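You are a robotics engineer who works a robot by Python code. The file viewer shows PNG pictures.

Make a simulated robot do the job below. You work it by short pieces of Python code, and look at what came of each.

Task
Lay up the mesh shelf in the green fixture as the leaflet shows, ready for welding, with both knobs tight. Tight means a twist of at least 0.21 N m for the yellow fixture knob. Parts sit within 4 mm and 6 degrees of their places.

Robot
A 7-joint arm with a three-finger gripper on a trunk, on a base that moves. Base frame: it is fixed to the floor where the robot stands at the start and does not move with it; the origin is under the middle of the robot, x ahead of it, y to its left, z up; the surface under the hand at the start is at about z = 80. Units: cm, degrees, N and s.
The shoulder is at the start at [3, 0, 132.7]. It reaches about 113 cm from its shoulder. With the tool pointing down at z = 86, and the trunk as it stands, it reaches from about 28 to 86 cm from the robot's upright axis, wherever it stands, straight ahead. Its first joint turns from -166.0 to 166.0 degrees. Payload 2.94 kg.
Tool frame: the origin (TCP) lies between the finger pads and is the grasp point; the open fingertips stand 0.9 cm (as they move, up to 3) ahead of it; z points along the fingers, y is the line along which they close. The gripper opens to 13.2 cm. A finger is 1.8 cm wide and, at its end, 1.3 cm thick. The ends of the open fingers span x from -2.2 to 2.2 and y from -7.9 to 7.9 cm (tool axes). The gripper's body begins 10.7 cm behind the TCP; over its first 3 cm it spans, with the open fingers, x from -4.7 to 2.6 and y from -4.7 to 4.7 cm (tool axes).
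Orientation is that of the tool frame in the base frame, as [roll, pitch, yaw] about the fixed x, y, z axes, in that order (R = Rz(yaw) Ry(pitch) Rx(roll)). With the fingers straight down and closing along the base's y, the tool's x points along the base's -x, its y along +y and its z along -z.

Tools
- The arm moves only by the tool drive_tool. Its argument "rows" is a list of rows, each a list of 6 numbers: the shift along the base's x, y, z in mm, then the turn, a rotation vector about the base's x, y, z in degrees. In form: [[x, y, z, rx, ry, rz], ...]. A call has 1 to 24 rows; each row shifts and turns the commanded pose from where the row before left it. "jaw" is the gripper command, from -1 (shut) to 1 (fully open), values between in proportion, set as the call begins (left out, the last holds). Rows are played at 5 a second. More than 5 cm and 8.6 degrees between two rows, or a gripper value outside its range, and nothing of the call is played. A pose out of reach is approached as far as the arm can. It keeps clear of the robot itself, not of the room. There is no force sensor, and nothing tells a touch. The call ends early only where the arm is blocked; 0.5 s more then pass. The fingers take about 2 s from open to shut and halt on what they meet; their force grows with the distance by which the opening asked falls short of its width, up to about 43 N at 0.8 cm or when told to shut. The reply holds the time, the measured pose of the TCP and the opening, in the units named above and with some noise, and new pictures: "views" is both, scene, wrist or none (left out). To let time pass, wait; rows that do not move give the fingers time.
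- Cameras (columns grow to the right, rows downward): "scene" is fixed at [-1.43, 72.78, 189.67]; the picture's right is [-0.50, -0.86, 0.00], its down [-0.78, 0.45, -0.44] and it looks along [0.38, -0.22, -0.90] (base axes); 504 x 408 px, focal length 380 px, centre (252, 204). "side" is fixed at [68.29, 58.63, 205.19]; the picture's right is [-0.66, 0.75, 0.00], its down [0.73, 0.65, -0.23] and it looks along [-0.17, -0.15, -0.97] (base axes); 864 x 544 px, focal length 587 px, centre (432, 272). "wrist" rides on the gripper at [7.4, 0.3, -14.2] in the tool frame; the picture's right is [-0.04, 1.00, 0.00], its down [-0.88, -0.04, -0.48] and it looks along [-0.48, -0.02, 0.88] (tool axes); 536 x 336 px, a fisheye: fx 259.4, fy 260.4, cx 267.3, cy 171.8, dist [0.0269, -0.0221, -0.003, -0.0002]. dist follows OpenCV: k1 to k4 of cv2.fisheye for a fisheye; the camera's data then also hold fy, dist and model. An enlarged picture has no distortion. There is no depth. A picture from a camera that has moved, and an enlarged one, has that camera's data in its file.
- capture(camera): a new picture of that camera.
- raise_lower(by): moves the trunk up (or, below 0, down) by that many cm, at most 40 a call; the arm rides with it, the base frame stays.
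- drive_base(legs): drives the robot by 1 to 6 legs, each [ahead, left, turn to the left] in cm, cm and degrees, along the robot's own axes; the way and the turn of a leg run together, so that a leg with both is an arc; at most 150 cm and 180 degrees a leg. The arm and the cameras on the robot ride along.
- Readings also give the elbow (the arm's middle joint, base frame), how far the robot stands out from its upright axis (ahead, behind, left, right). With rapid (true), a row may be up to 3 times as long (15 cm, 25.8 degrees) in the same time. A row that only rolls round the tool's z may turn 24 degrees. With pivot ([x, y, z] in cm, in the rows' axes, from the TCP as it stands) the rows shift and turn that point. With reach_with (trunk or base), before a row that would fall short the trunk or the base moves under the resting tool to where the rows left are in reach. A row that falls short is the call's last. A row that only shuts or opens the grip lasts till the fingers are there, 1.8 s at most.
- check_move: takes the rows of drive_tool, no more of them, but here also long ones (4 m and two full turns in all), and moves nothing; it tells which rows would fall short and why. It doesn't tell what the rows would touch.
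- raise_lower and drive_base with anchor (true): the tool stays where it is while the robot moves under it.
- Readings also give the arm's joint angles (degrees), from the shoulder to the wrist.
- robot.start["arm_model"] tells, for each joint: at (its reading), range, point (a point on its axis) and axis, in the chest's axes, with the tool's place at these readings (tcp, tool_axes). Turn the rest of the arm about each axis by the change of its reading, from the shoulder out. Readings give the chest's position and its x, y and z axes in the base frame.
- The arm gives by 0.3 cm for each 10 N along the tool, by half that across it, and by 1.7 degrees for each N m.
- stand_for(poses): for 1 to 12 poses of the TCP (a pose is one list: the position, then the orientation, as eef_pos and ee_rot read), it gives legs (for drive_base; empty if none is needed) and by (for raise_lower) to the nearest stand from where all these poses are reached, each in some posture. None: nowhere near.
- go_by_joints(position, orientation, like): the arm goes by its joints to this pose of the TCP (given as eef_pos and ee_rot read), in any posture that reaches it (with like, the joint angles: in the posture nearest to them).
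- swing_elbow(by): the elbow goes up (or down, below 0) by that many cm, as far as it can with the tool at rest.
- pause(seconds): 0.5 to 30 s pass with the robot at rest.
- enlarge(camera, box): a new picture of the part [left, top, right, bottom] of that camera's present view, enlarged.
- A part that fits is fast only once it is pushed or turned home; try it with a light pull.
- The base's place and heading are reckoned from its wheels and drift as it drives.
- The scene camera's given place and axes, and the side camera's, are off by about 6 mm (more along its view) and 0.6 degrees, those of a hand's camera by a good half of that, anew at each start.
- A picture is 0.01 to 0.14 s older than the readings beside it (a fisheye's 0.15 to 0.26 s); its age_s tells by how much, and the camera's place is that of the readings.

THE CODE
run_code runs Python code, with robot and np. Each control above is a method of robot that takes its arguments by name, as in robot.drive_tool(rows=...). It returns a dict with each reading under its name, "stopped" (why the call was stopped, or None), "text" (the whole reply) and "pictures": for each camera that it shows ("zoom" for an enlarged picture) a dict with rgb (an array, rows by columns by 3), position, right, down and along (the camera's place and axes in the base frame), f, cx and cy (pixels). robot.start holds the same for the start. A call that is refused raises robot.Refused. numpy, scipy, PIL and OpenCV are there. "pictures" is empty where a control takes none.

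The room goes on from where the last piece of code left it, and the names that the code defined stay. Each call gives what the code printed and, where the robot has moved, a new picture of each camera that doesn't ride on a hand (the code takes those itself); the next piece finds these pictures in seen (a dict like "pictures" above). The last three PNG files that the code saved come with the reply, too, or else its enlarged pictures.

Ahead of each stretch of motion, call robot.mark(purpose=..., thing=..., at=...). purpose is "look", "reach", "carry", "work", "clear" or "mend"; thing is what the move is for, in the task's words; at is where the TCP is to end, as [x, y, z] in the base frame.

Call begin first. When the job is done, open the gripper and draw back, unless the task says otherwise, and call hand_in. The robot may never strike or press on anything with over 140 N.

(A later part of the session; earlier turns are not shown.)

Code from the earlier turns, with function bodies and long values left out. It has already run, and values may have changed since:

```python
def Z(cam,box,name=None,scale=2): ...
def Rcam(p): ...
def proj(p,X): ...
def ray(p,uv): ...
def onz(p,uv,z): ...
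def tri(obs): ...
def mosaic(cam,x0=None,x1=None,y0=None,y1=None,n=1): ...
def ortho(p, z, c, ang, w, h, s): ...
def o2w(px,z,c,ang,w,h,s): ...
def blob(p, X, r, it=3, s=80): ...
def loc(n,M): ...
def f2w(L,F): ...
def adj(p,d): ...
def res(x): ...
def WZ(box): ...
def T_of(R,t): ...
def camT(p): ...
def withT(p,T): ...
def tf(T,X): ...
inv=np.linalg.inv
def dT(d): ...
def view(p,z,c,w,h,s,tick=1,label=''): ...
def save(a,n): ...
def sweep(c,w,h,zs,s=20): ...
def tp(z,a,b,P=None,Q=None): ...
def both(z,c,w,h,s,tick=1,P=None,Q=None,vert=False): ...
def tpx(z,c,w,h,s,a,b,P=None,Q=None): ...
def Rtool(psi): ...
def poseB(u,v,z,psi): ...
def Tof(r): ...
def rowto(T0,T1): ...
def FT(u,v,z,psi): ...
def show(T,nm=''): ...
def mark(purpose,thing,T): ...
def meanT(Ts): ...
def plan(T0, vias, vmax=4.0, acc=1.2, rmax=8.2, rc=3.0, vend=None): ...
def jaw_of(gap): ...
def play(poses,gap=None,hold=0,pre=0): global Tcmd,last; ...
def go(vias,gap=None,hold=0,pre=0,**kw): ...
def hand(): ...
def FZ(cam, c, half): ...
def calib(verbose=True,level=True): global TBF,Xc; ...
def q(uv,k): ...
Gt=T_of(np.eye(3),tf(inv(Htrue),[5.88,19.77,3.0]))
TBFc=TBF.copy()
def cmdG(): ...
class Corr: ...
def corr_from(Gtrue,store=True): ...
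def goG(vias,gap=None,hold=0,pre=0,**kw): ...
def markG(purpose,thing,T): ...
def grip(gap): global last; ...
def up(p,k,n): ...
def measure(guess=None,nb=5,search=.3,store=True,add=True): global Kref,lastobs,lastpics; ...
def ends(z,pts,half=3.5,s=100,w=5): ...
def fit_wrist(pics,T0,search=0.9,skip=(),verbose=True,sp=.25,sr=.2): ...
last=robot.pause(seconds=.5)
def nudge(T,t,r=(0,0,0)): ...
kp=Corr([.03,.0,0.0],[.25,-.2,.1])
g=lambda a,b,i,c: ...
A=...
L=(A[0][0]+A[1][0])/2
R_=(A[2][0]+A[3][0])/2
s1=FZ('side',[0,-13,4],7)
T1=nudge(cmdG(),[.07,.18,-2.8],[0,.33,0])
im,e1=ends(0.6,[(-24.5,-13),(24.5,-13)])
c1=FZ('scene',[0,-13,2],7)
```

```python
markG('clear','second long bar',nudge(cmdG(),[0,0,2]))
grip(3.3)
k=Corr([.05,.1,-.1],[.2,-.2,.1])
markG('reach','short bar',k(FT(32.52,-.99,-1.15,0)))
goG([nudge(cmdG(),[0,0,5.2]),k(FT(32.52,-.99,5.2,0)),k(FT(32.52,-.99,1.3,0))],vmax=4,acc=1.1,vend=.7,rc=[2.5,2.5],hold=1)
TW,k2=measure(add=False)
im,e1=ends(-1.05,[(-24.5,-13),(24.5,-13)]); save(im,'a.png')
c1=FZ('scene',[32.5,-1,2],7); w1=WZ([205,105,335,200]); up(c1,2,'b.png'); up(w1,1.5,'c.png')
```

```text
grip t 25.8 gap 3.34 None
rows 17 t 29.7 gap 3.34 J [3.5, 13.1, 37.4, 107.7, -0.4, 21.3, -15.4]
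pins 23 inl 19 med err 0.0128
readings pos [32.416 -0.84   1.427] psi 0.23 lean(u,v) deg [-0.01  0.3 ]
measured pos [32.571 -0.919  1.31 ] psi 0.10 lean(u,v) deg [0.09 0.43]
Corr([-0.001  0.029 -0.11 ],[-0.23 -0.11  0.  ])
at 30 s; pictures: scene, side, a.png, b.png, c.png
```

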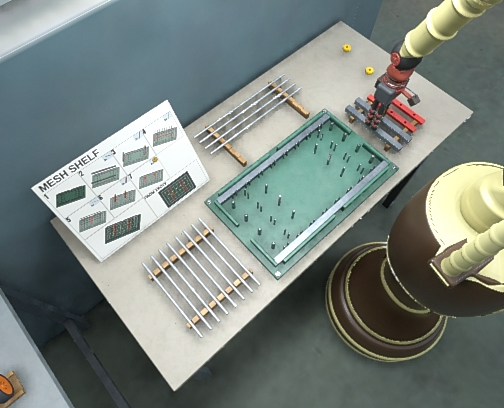

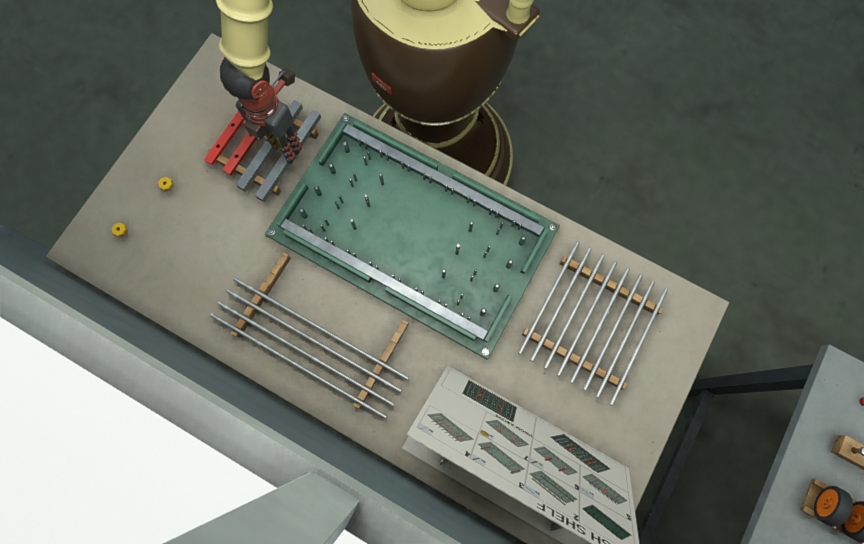

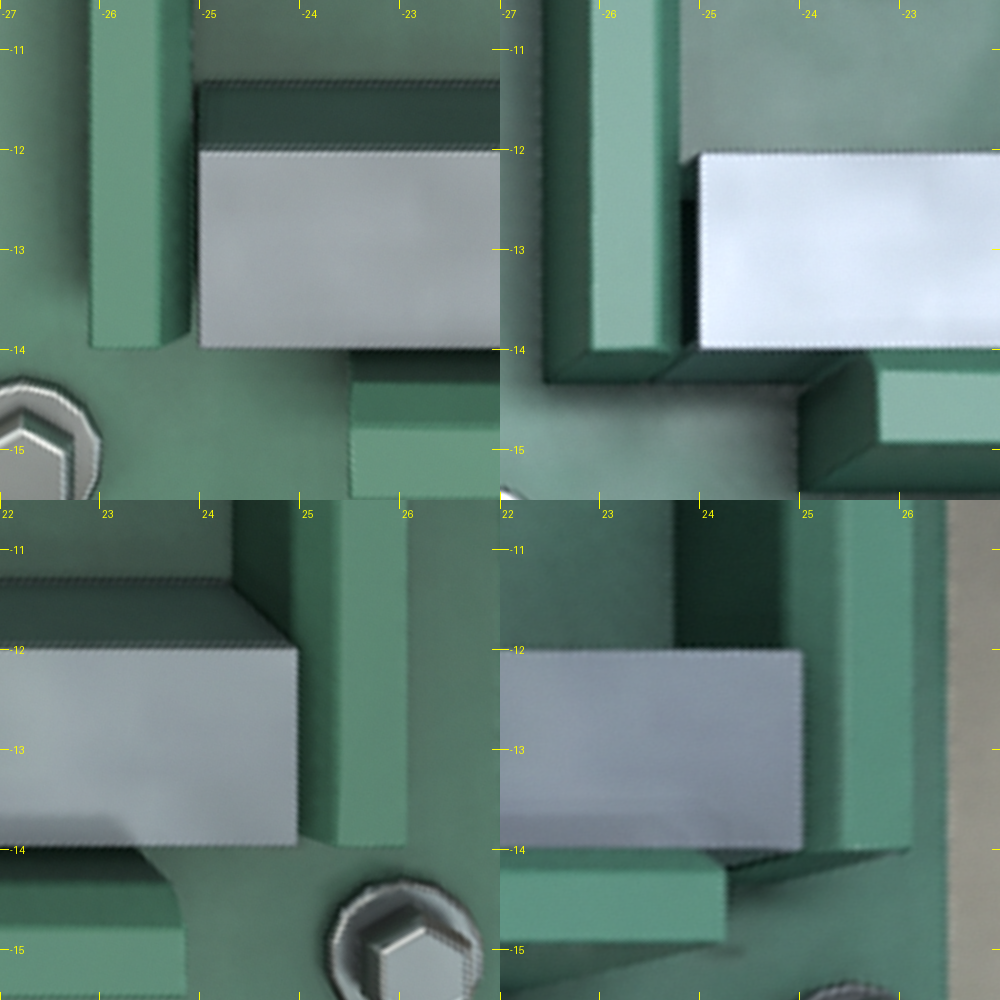

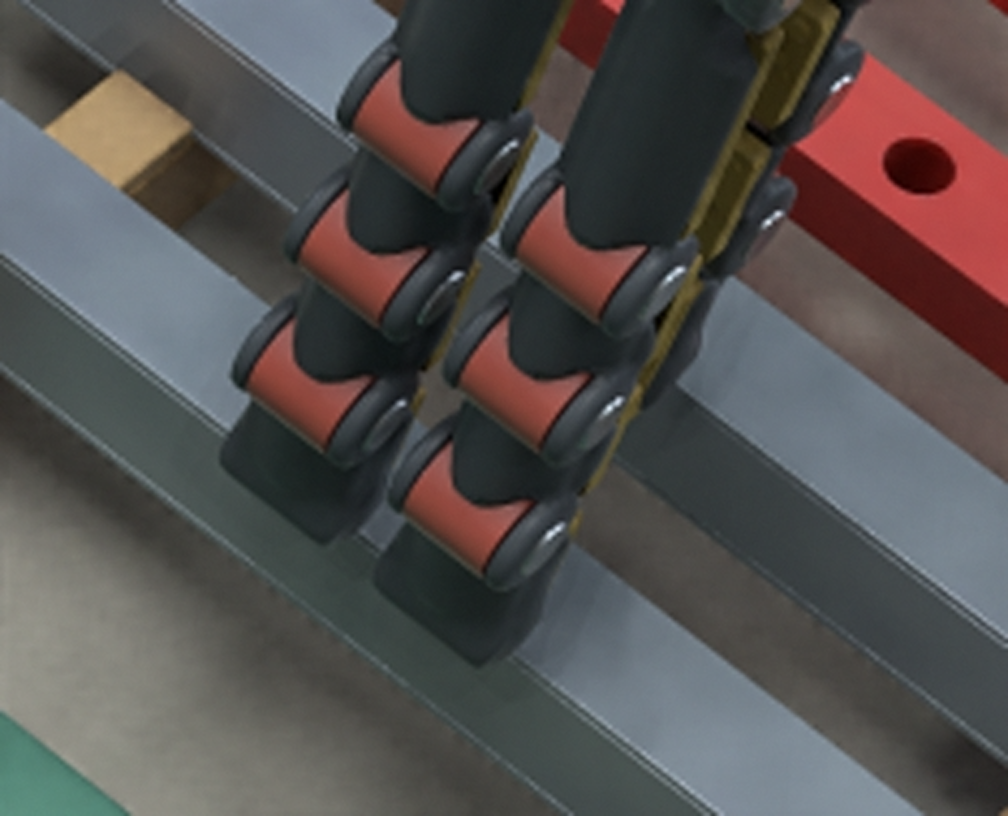

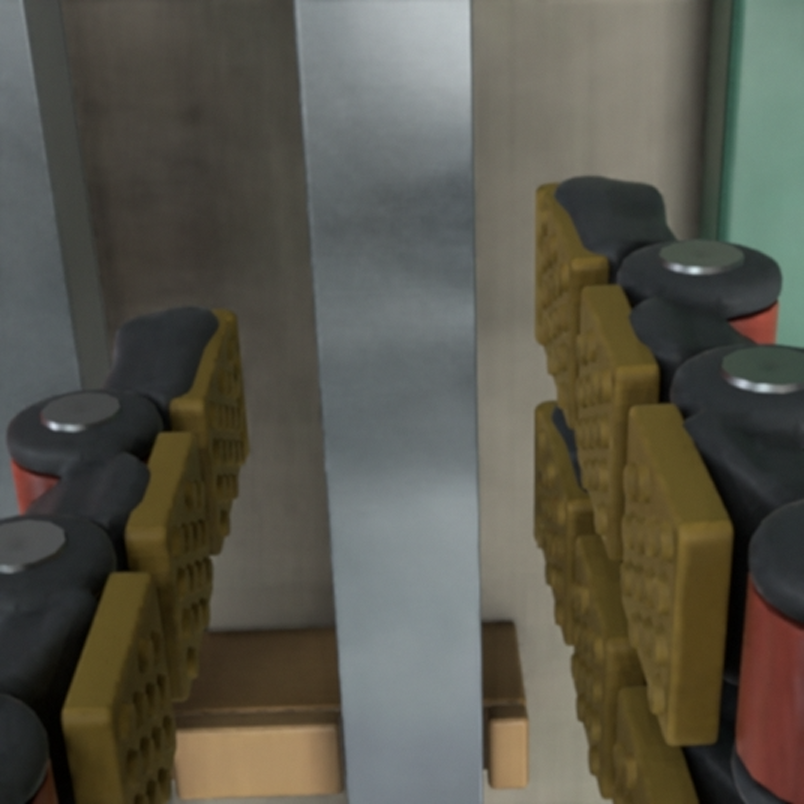

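```python
k=Corr([0,.03,-.11],[-.1,-.1,0])
goG([k(FT(32.52,-.99,-1.2,0))],vmax=1.2,acc=.6,vend=.5)
grip(0)
TW,k2=measure(add=False)
assert 1.7<last['finger_gap']<2.2
markG('carry','short bar',k(FT(24,0,-2,0)))
goG([nudge(cmdG(),[0,0,4.2]),k(FT(24,0,3.0,0)),k(FT(24,0,2.1,0))],vmax=2.5,acc=.8,vend=.6,rc=[2,.9],hold=1)
TW,k2=measure(add=False)
im,e1=ends(3.0,[(24,11.5),(24,-11.5)]); save(im,'a.png')
```

```text
rows 4 t 31.0 gap 3.34 J [3.7, 15.9, 38.6, 106.1, 0.1, 19.4, -16.0]
grip t 32.1 gap 2.0 None
pins 13 inl 11 med err 0.0176
readings pos [32.773 -1.072 -1.209] psi 0.10 lean(u,v) deg [-0.13 -0.01]
measured pos [32.529 -1.14  -1.258] psi 0.00 lean(u,v) deg [-0.22 -0.3 ]
Corr([-0.009  0.18  -0.052],[ 0.2  -0.32 -0.  ])
rows 9 t 34.3 gap 2.0 J [-7.5, 12.8, 35.5, 109.6, 0.0, 22.2, -4.8]
pins 14 inl 13 med err 0.0042
readings pos [23.797 -0.131  2.123] psi -0.05 lean(u,v) deg [-0.21 -0.24]
measured pos [23.98  -0.073  2.274] psi 0.16 lean(u,v) deg [-0.19 -0.37]
Corr([ 0.02   0.103 -0.284],[ 0.27 -0.29 -0.16])
at 34 s; pictures: scene, side, a.png
```

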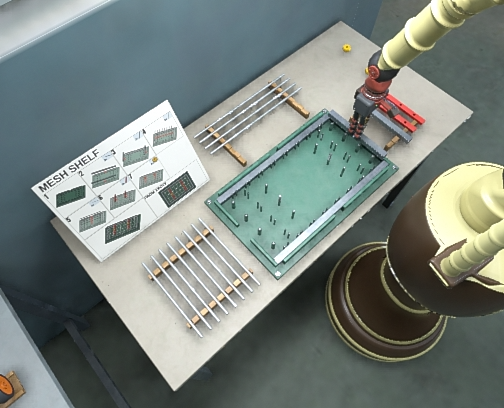

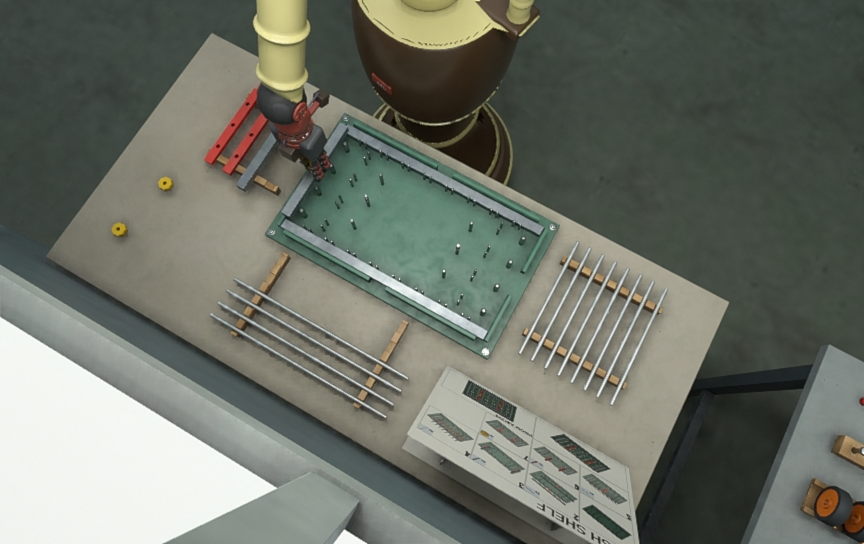

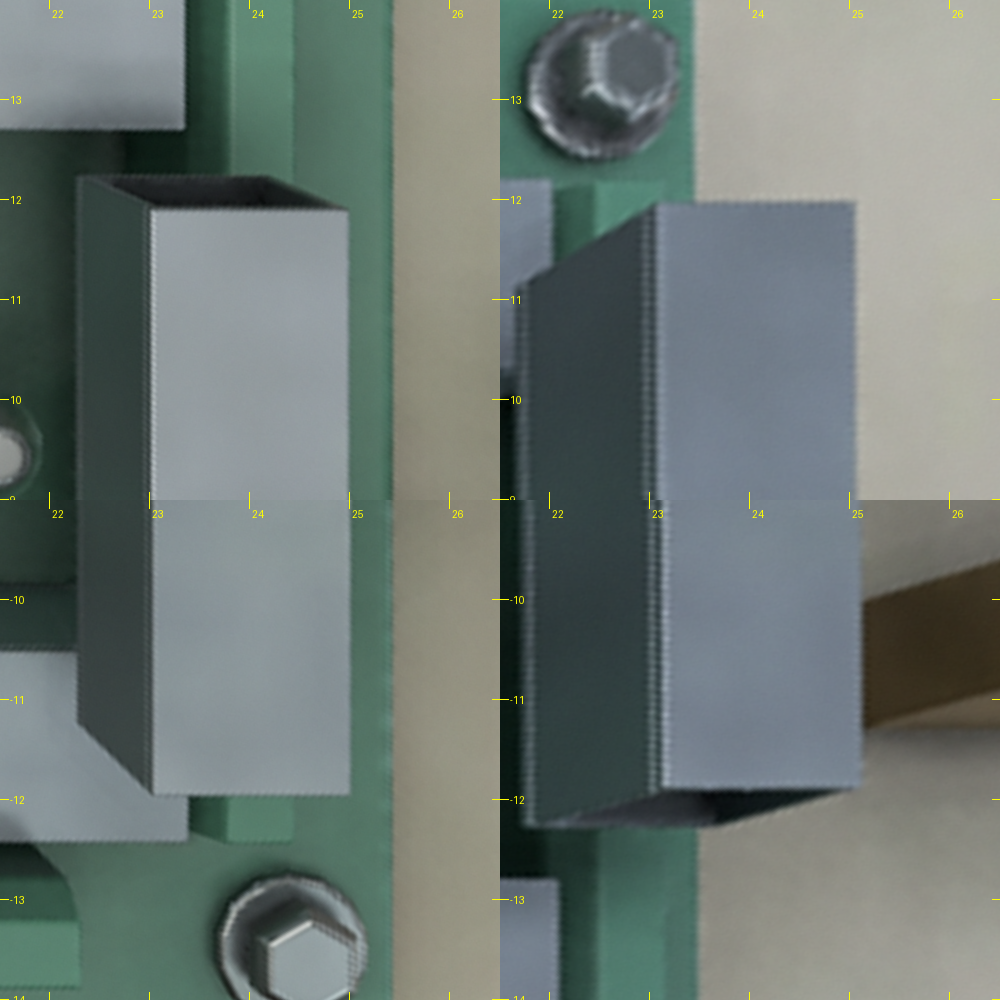

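```python
T1=nudge(cmdG(),[.05,0,-4.19-.03])
markG('carry','short bar',T1)
goG([nudge(T1,[0,0,2.1])],vmax=1.2,acc=.6,vend=.4,hold=1)
im,e1=ends(1.05,[(24,11.5),(24,-11.5)]); save(im,'a.png')
c1=FZ('scene',[24,0,1],7); up(c1,2,'b.png')
```

```text
rows 4 t 35.4 gap 2.0 J [-7.3, 15.0, 36.7, 108.5, 0.0, 19.8, -5.0]
at 35 s; pictures: scene, side, a.png, b.png
```

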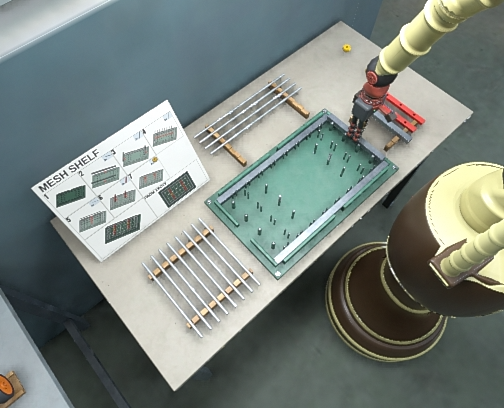

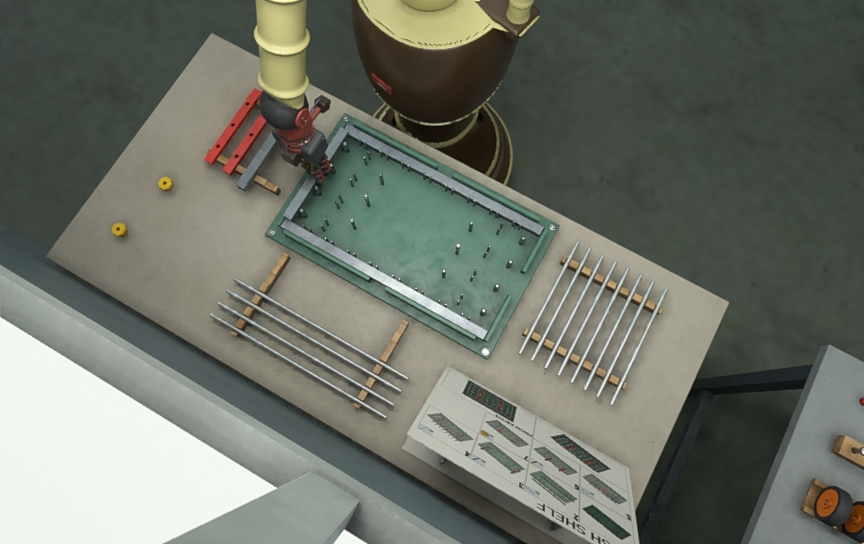

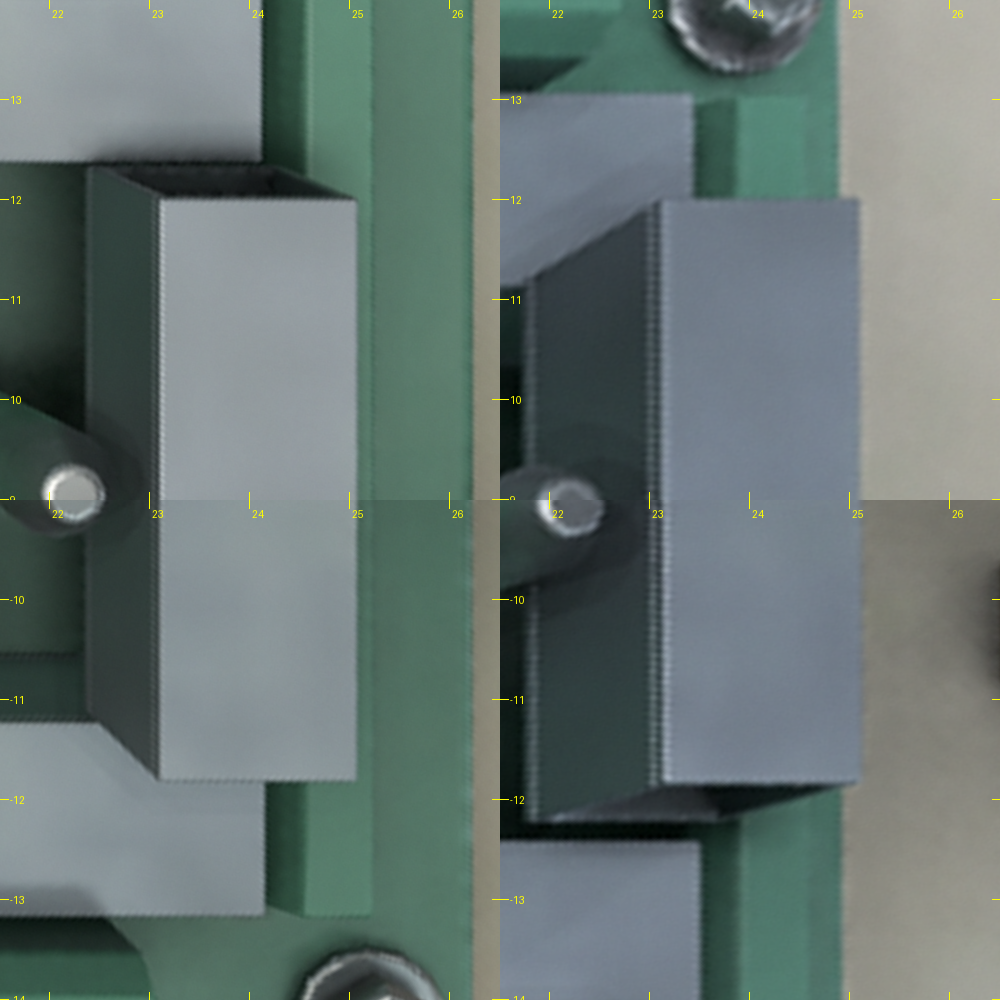

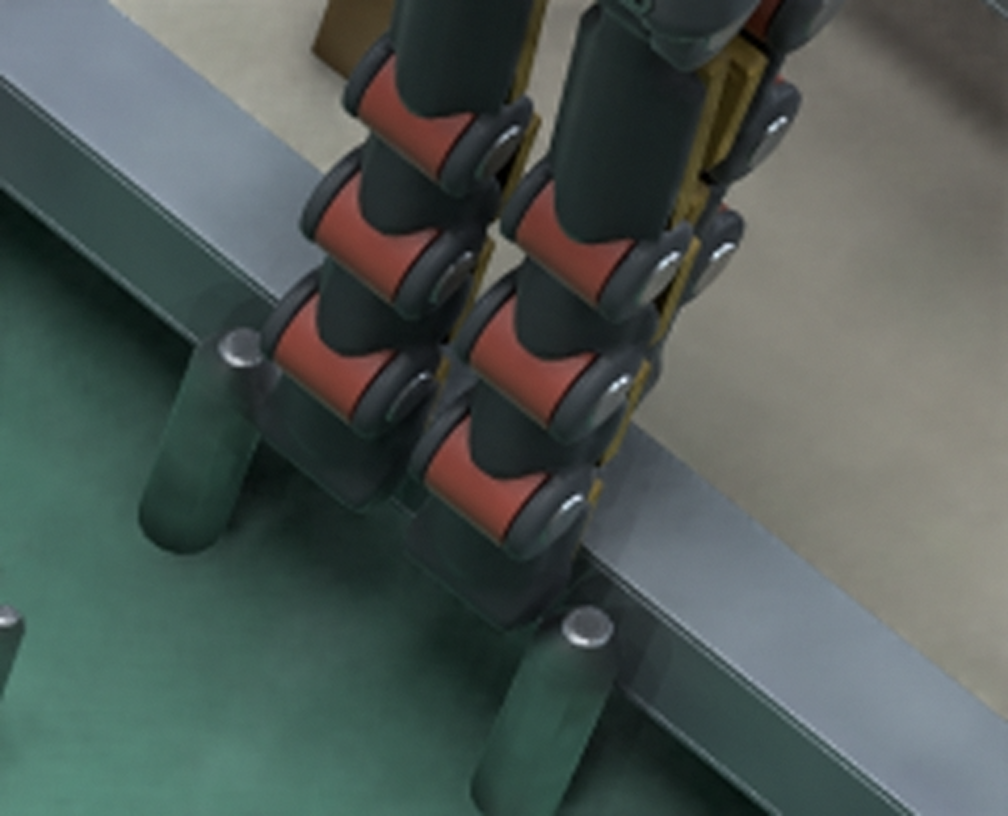

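```python
T0_=cmdG()
ps=[TBFc@nudge(T0_,d)@inv(Gt) for d in ([-.07,-.09,0],[-.07,-.09,-.15],[-.07,-.09,-.5],[-.07,-.09,-1.1],[-.07,-.09,-1.7],[-.07,-.09,-2.08])]
r=play(ps,hold=1); print(r['time'],r['finger_gap'])
im,e1=ends(-1.05,[(24,11.5),(24,-11.5)]); save(im,'a.png')
```

```text
37.1 2.0
at 37 s; pictures: scene, side, a.png
```

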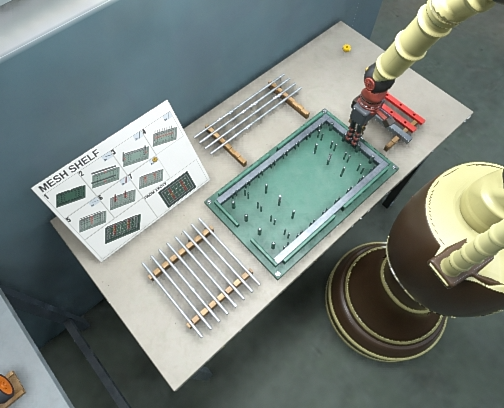

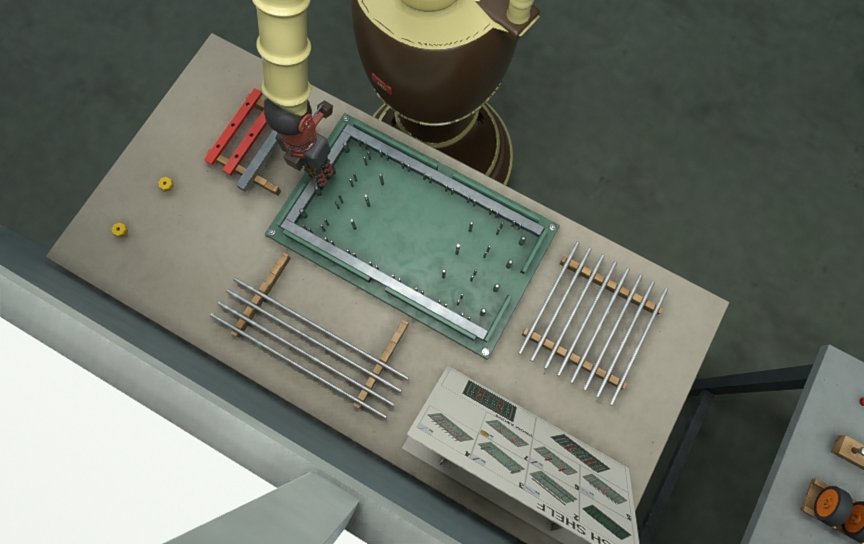

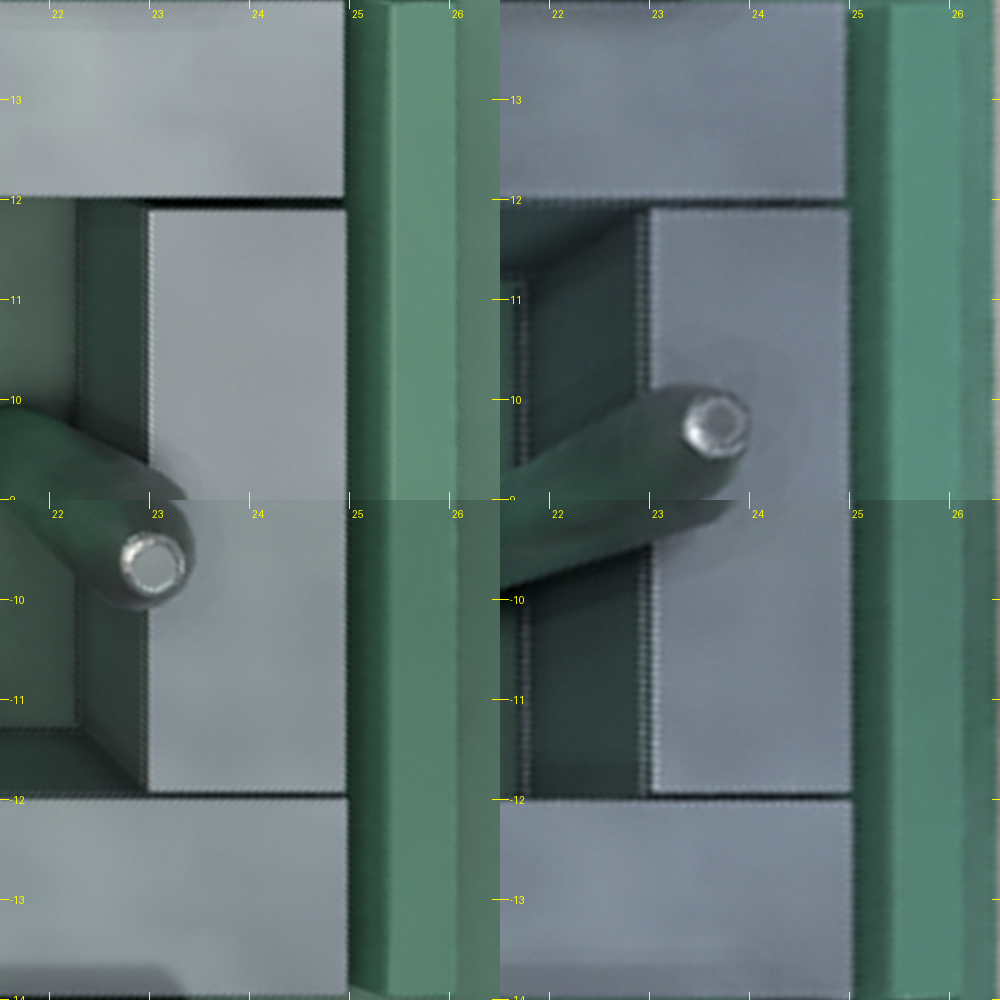

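```python
markG('clear','short bar',nudge(cmdG(),[0,0,3]))
grip(3.3)
k=Corr([0,.12,-.08],[.15,-.25,0])
markG('reach','second short bar',k(FT(37.5,-.99,-1.2,0)))
goG([nudge(cmdG(),[0,0,4.8]),k(FT(37.5,-.99,2.8,0)),k(FT(37.5,-.99,-1.2,0))],vmax=3,acc=.9,vend=.5,rc=[1.6,2.2])
grip(0)
TW,k2=measure(add=False)
w1=WZ([205,105,335,200]); up(w1,1.5,'c.png')
```

```text
grip t 37.9 gap 3.33 None
rows 12 t 41.2 gap 3.33 J [9.4, 17.9, 36.8, 104.9, -0.2, 20.0, -21.4]
grip t 42.4 gap 2.01 None
pins 5 inl 3 med err 0.0117
readings pos [37.556 -0.975 -1.057] psi 0.13 lean(u,v) deg [-0.1  -0.07]
measured pos [37.569 -0.917 -1.104] psi 0.32 lean(u,v) deg [-0.02  0.05]
Corr([-0.069  0.047 -0.176],[ 0.1  -0.27 -0.32])
at 42 s; pictures: scene, side, c.png
```

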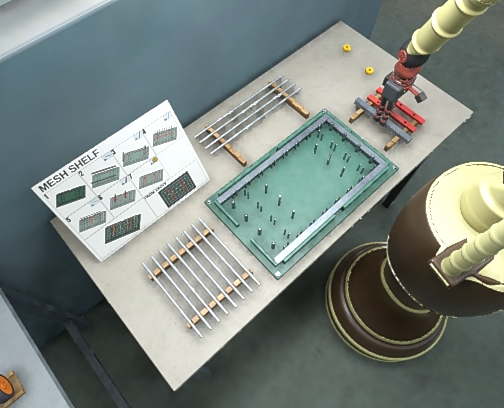

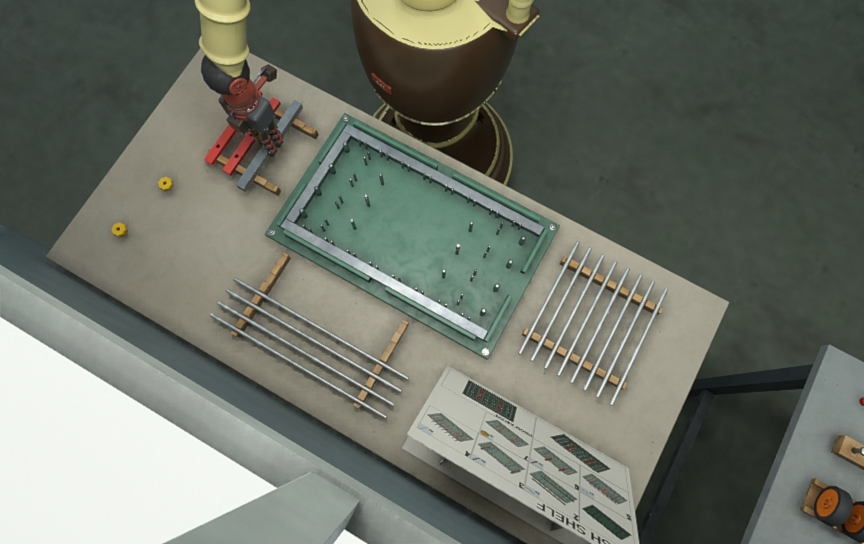

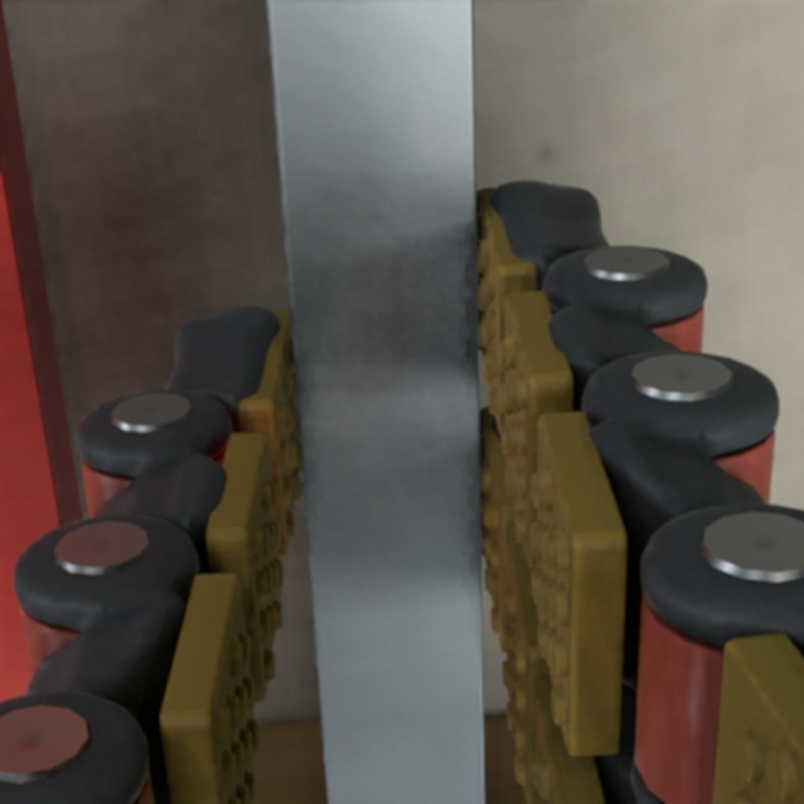

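```python
kp=Corr([0.05,.12,-.15],[.15,-.25,0])
markG('carry','second short bar',kp(FT(-24,0,-2,0)))
goG([nudge(cmdG(),[0,0,7.6]),kp(FT(-24,0.05,6.5,0)),kp(FT(-24,0.05,2.1,0))],vmax=4.5,acc=1,vend=.6,rc=[5,3],hold=2)
TW,k2=measure(add=False)
im,e1=ends(3.0,[(-24,11.5),(-24,-11.5)]); save(im,'a.png')
```

```text
rows 22 t 48.2 gap 2.01 J [-57.3, 32.7, 25.6, 83.7, -0.3, 37.8, 45.4]
pins 17 inl 16 med err 0.0071
readings pos [-23.772  -0.055   2.26 ] psi 0.36 lean(u,v) deg [0.1  0.11]
measured pos [-24.058   0.205   1.981] psi 0.12 lean(u,v) deg [0.31 0.13]
Corr([ 0.108 -0.035 -0.031],[ 0.03  0.06 -0.12])
at 48 s; pictures: scene, side, a.png
```

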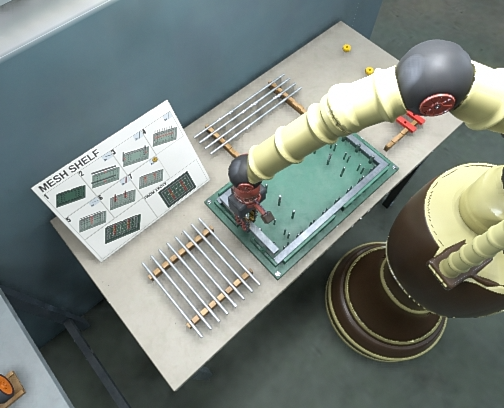

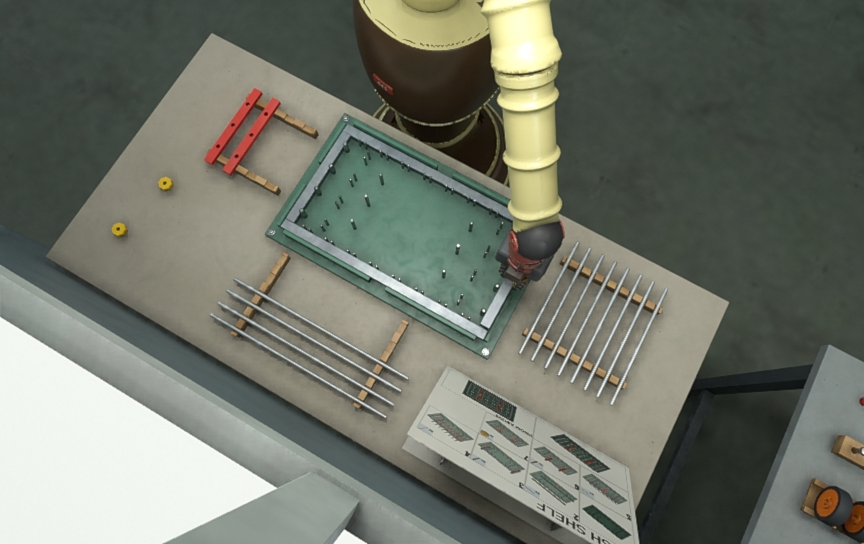

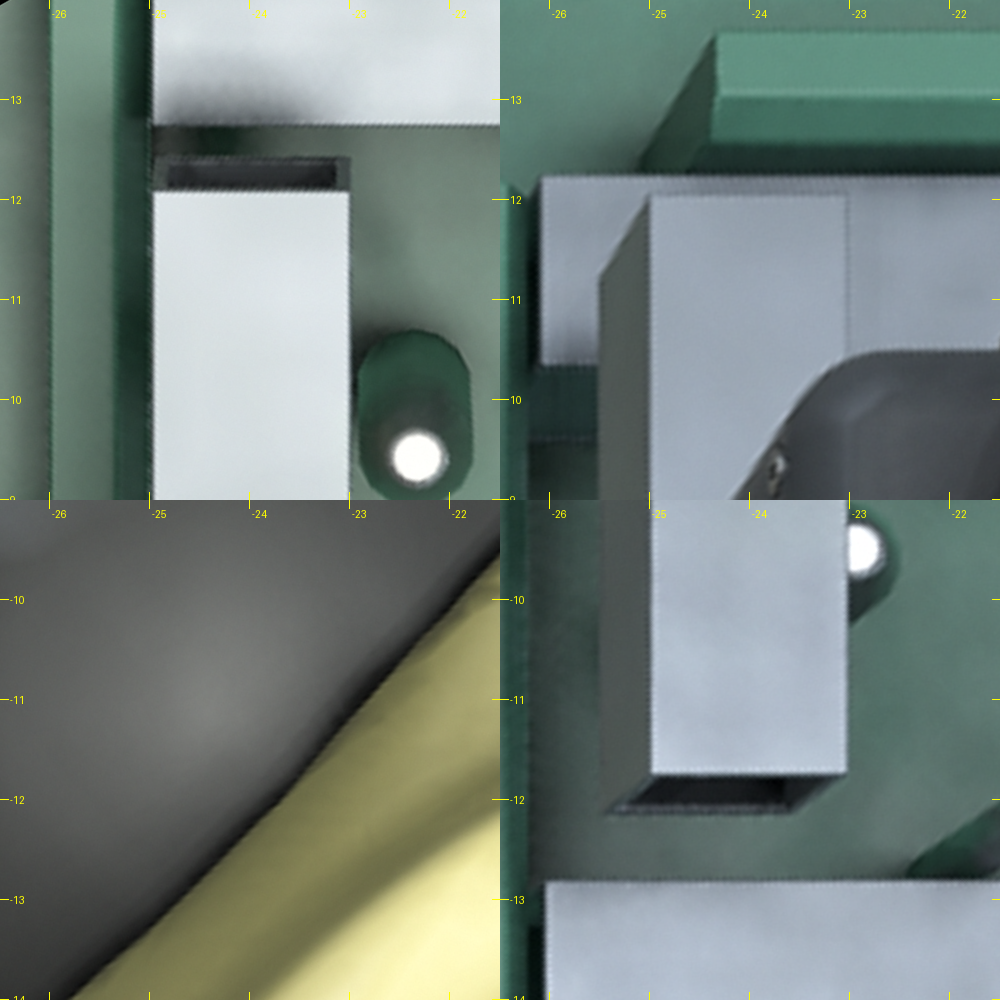

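```python
T1=nudge(cmdG(),[-.01,-.145,-1.85])
goG([T1],vmax=1.2,acc=.6,vend=.4,hold=1)
im,e1=ends(1.1,[(-24,11.5),(-24,-11.5)]); save(im,'a.png')
```

```text
rows 4 t 49.3 gap 2.01 J [-57.4, 34.2, 26.3, 83.1, -0.3, 36.2, 45.4]
at 49 s; pictures: scene, side, a.png
```

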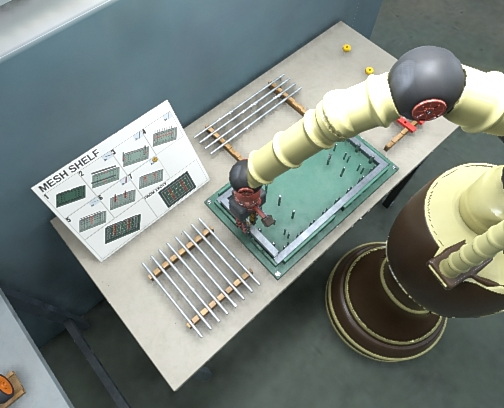

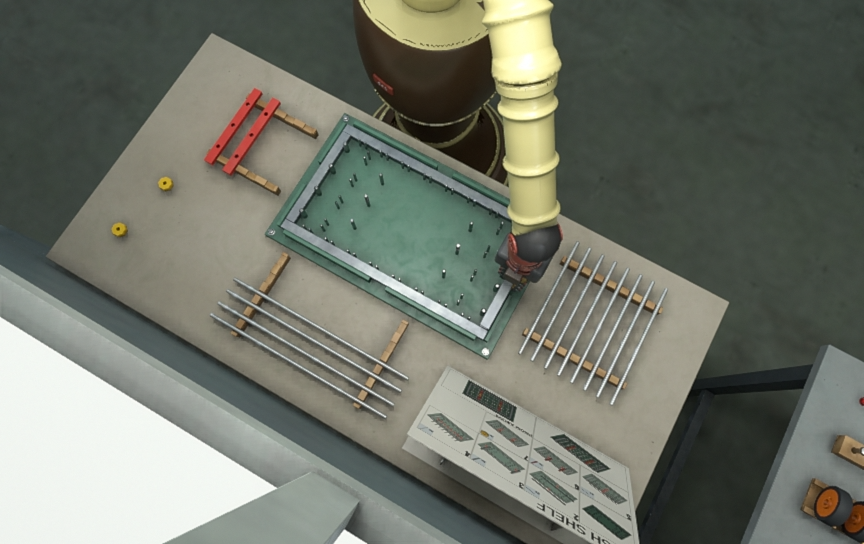

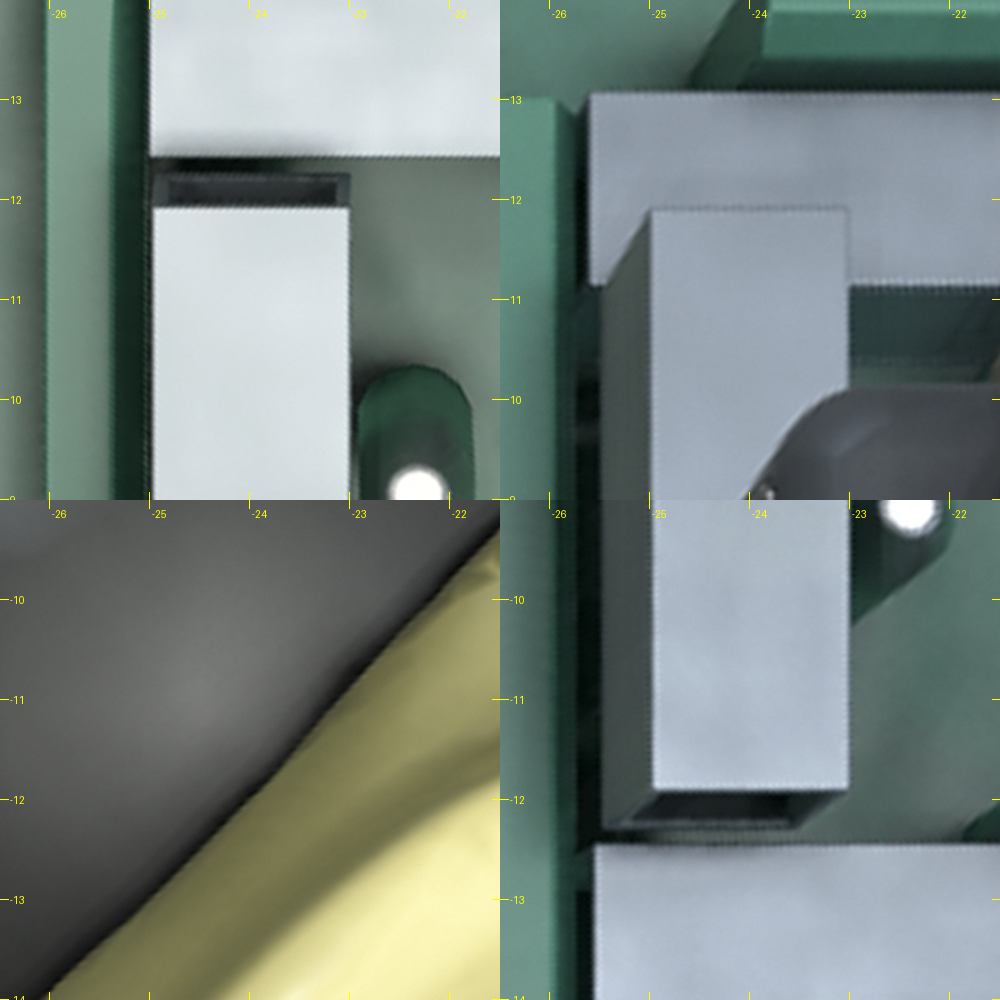

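```python
goG([nudge(cmdG(),[-.01,.01,-2.15])],vmax=.7,acc=.3,vend=.4,hold=0)
im,e1=ends(-1.05,[(-24,11.5),(-24,-11.5)]); save(im,'a.png')
```

```text
rows 5 t 50.7 gap 2.01 J [-57.5, 36.0, 26.9, 82.3, -0.4, 34.6, 45.6]
at 51 s; pictures: scene, side, a.png
```

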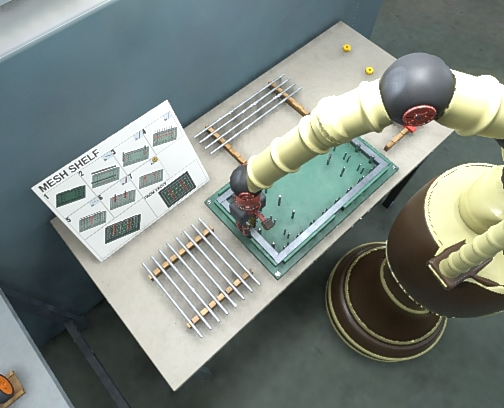

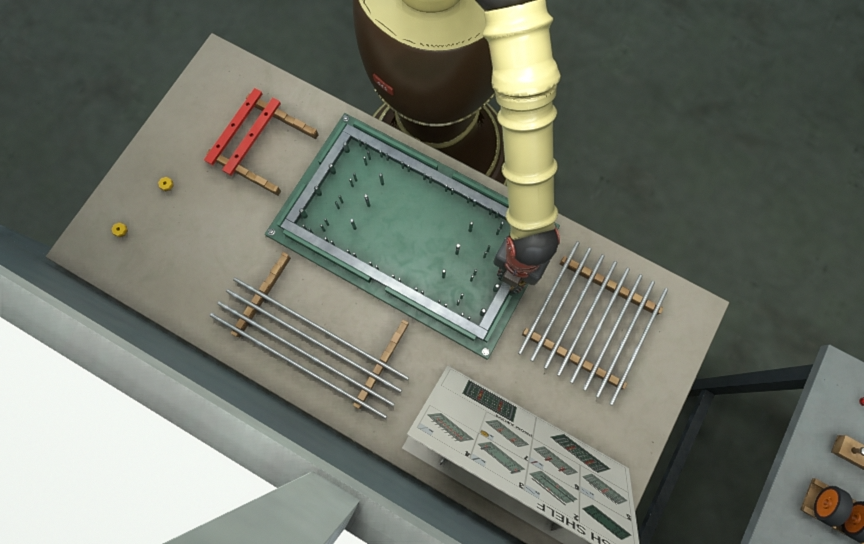

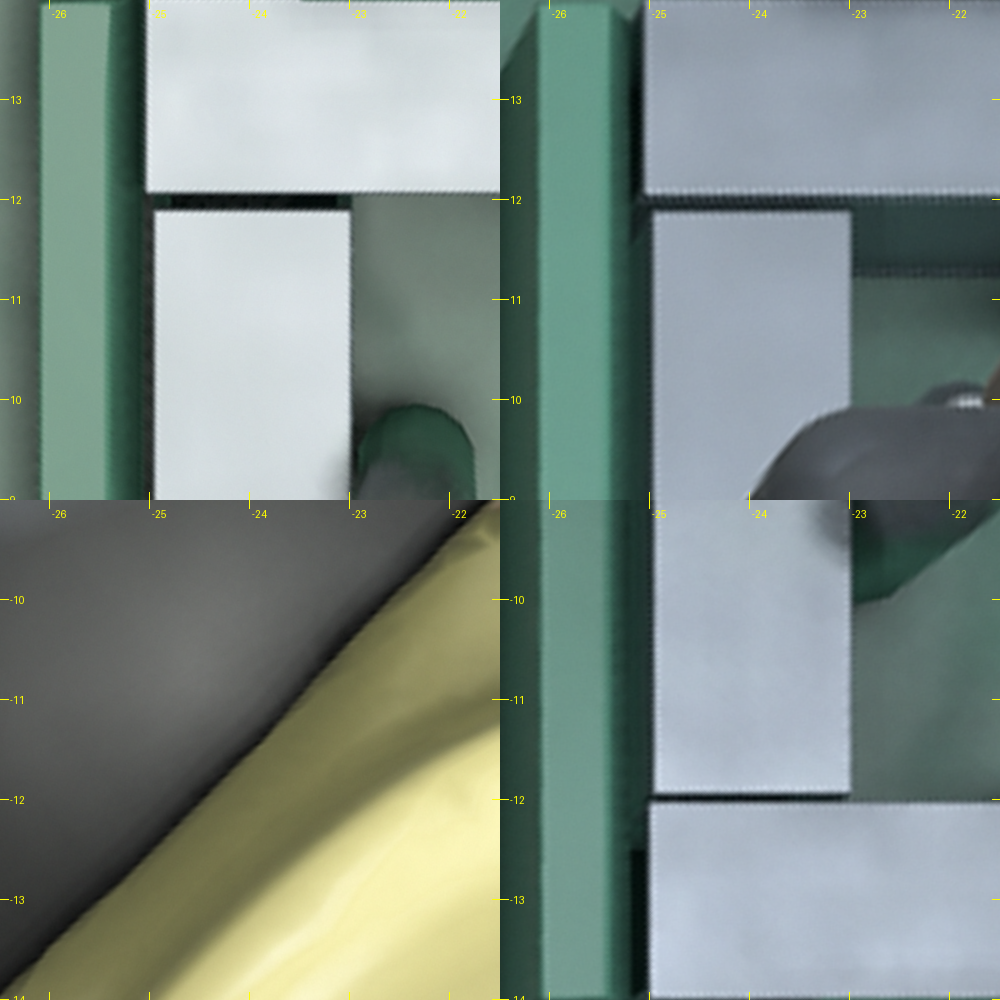

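```python
CRU=[-33.08,-35.96,-39.08,-42.09,-45.08,-48.08,-50.96,-54.08]; CRV=-1.02; CRZ=-1.82
markG('clear','second short bar',nudge(cmdG(),[0,0,3]))
grip(2.9)
goG([nudge(cmdG(),[0,0,2.6])],vmax=2,acc=1,vend=1.5)
k=Corr([0.07,-.02,-.02],[.05,0,-.1])
markG('reach','cross rod',k(FT(CRU[0],CRV,-2.4,0)))
goG([nudge(cmdG(),[-1.5,0,1]),k(FT(CRU[0],CRV,1.6,0)),k(FT(CRU[0],CRV,-.6,0))],gap=1.6,vmax=3,acc=1.2,vend=.6,rc=[1.5,1.8],hold=2)
TW,k2=measure(add=False)
c1=FZ('scene',[-33,-1,1],7); w1=WZ([205,105,335,200]); up(c1,2,'b.png'); up(w1,2,'c.png')
w2=WZ([170,0,400,150])
save(view(withT(w2,TW),CRZ,(-36,-5),16,12,70),'a.png')
```

```text
grip t 51.4 gap 2.92 None
rows 3 t 52.5 gap 2.92 J [-57.4, 33.8, 26.2, 83.1, -0.3, 36.8, 45.4]
rows 7 t 54.4 gap 1.65 J [-63.4, 42.3, 22.6, 72.8, -0.2, 42.3, 51.3]
pins 13 inl 11 med err 0.0066
readings pos [-33.132  -1.051  -0.519] psi 0.13 lean(u,v) deg [ 0.44 -0.18]
measured pos [-33.045  -1.085  -0.434] psi 0.15 lean(u,v) deg [ 0.31 -0.09]
Corr([ 0.035  0.045 -0.186],[ 0.14  0.31 -0.25])
at 54 s; pictures: scene, side, b.png, c.png, a.png
```

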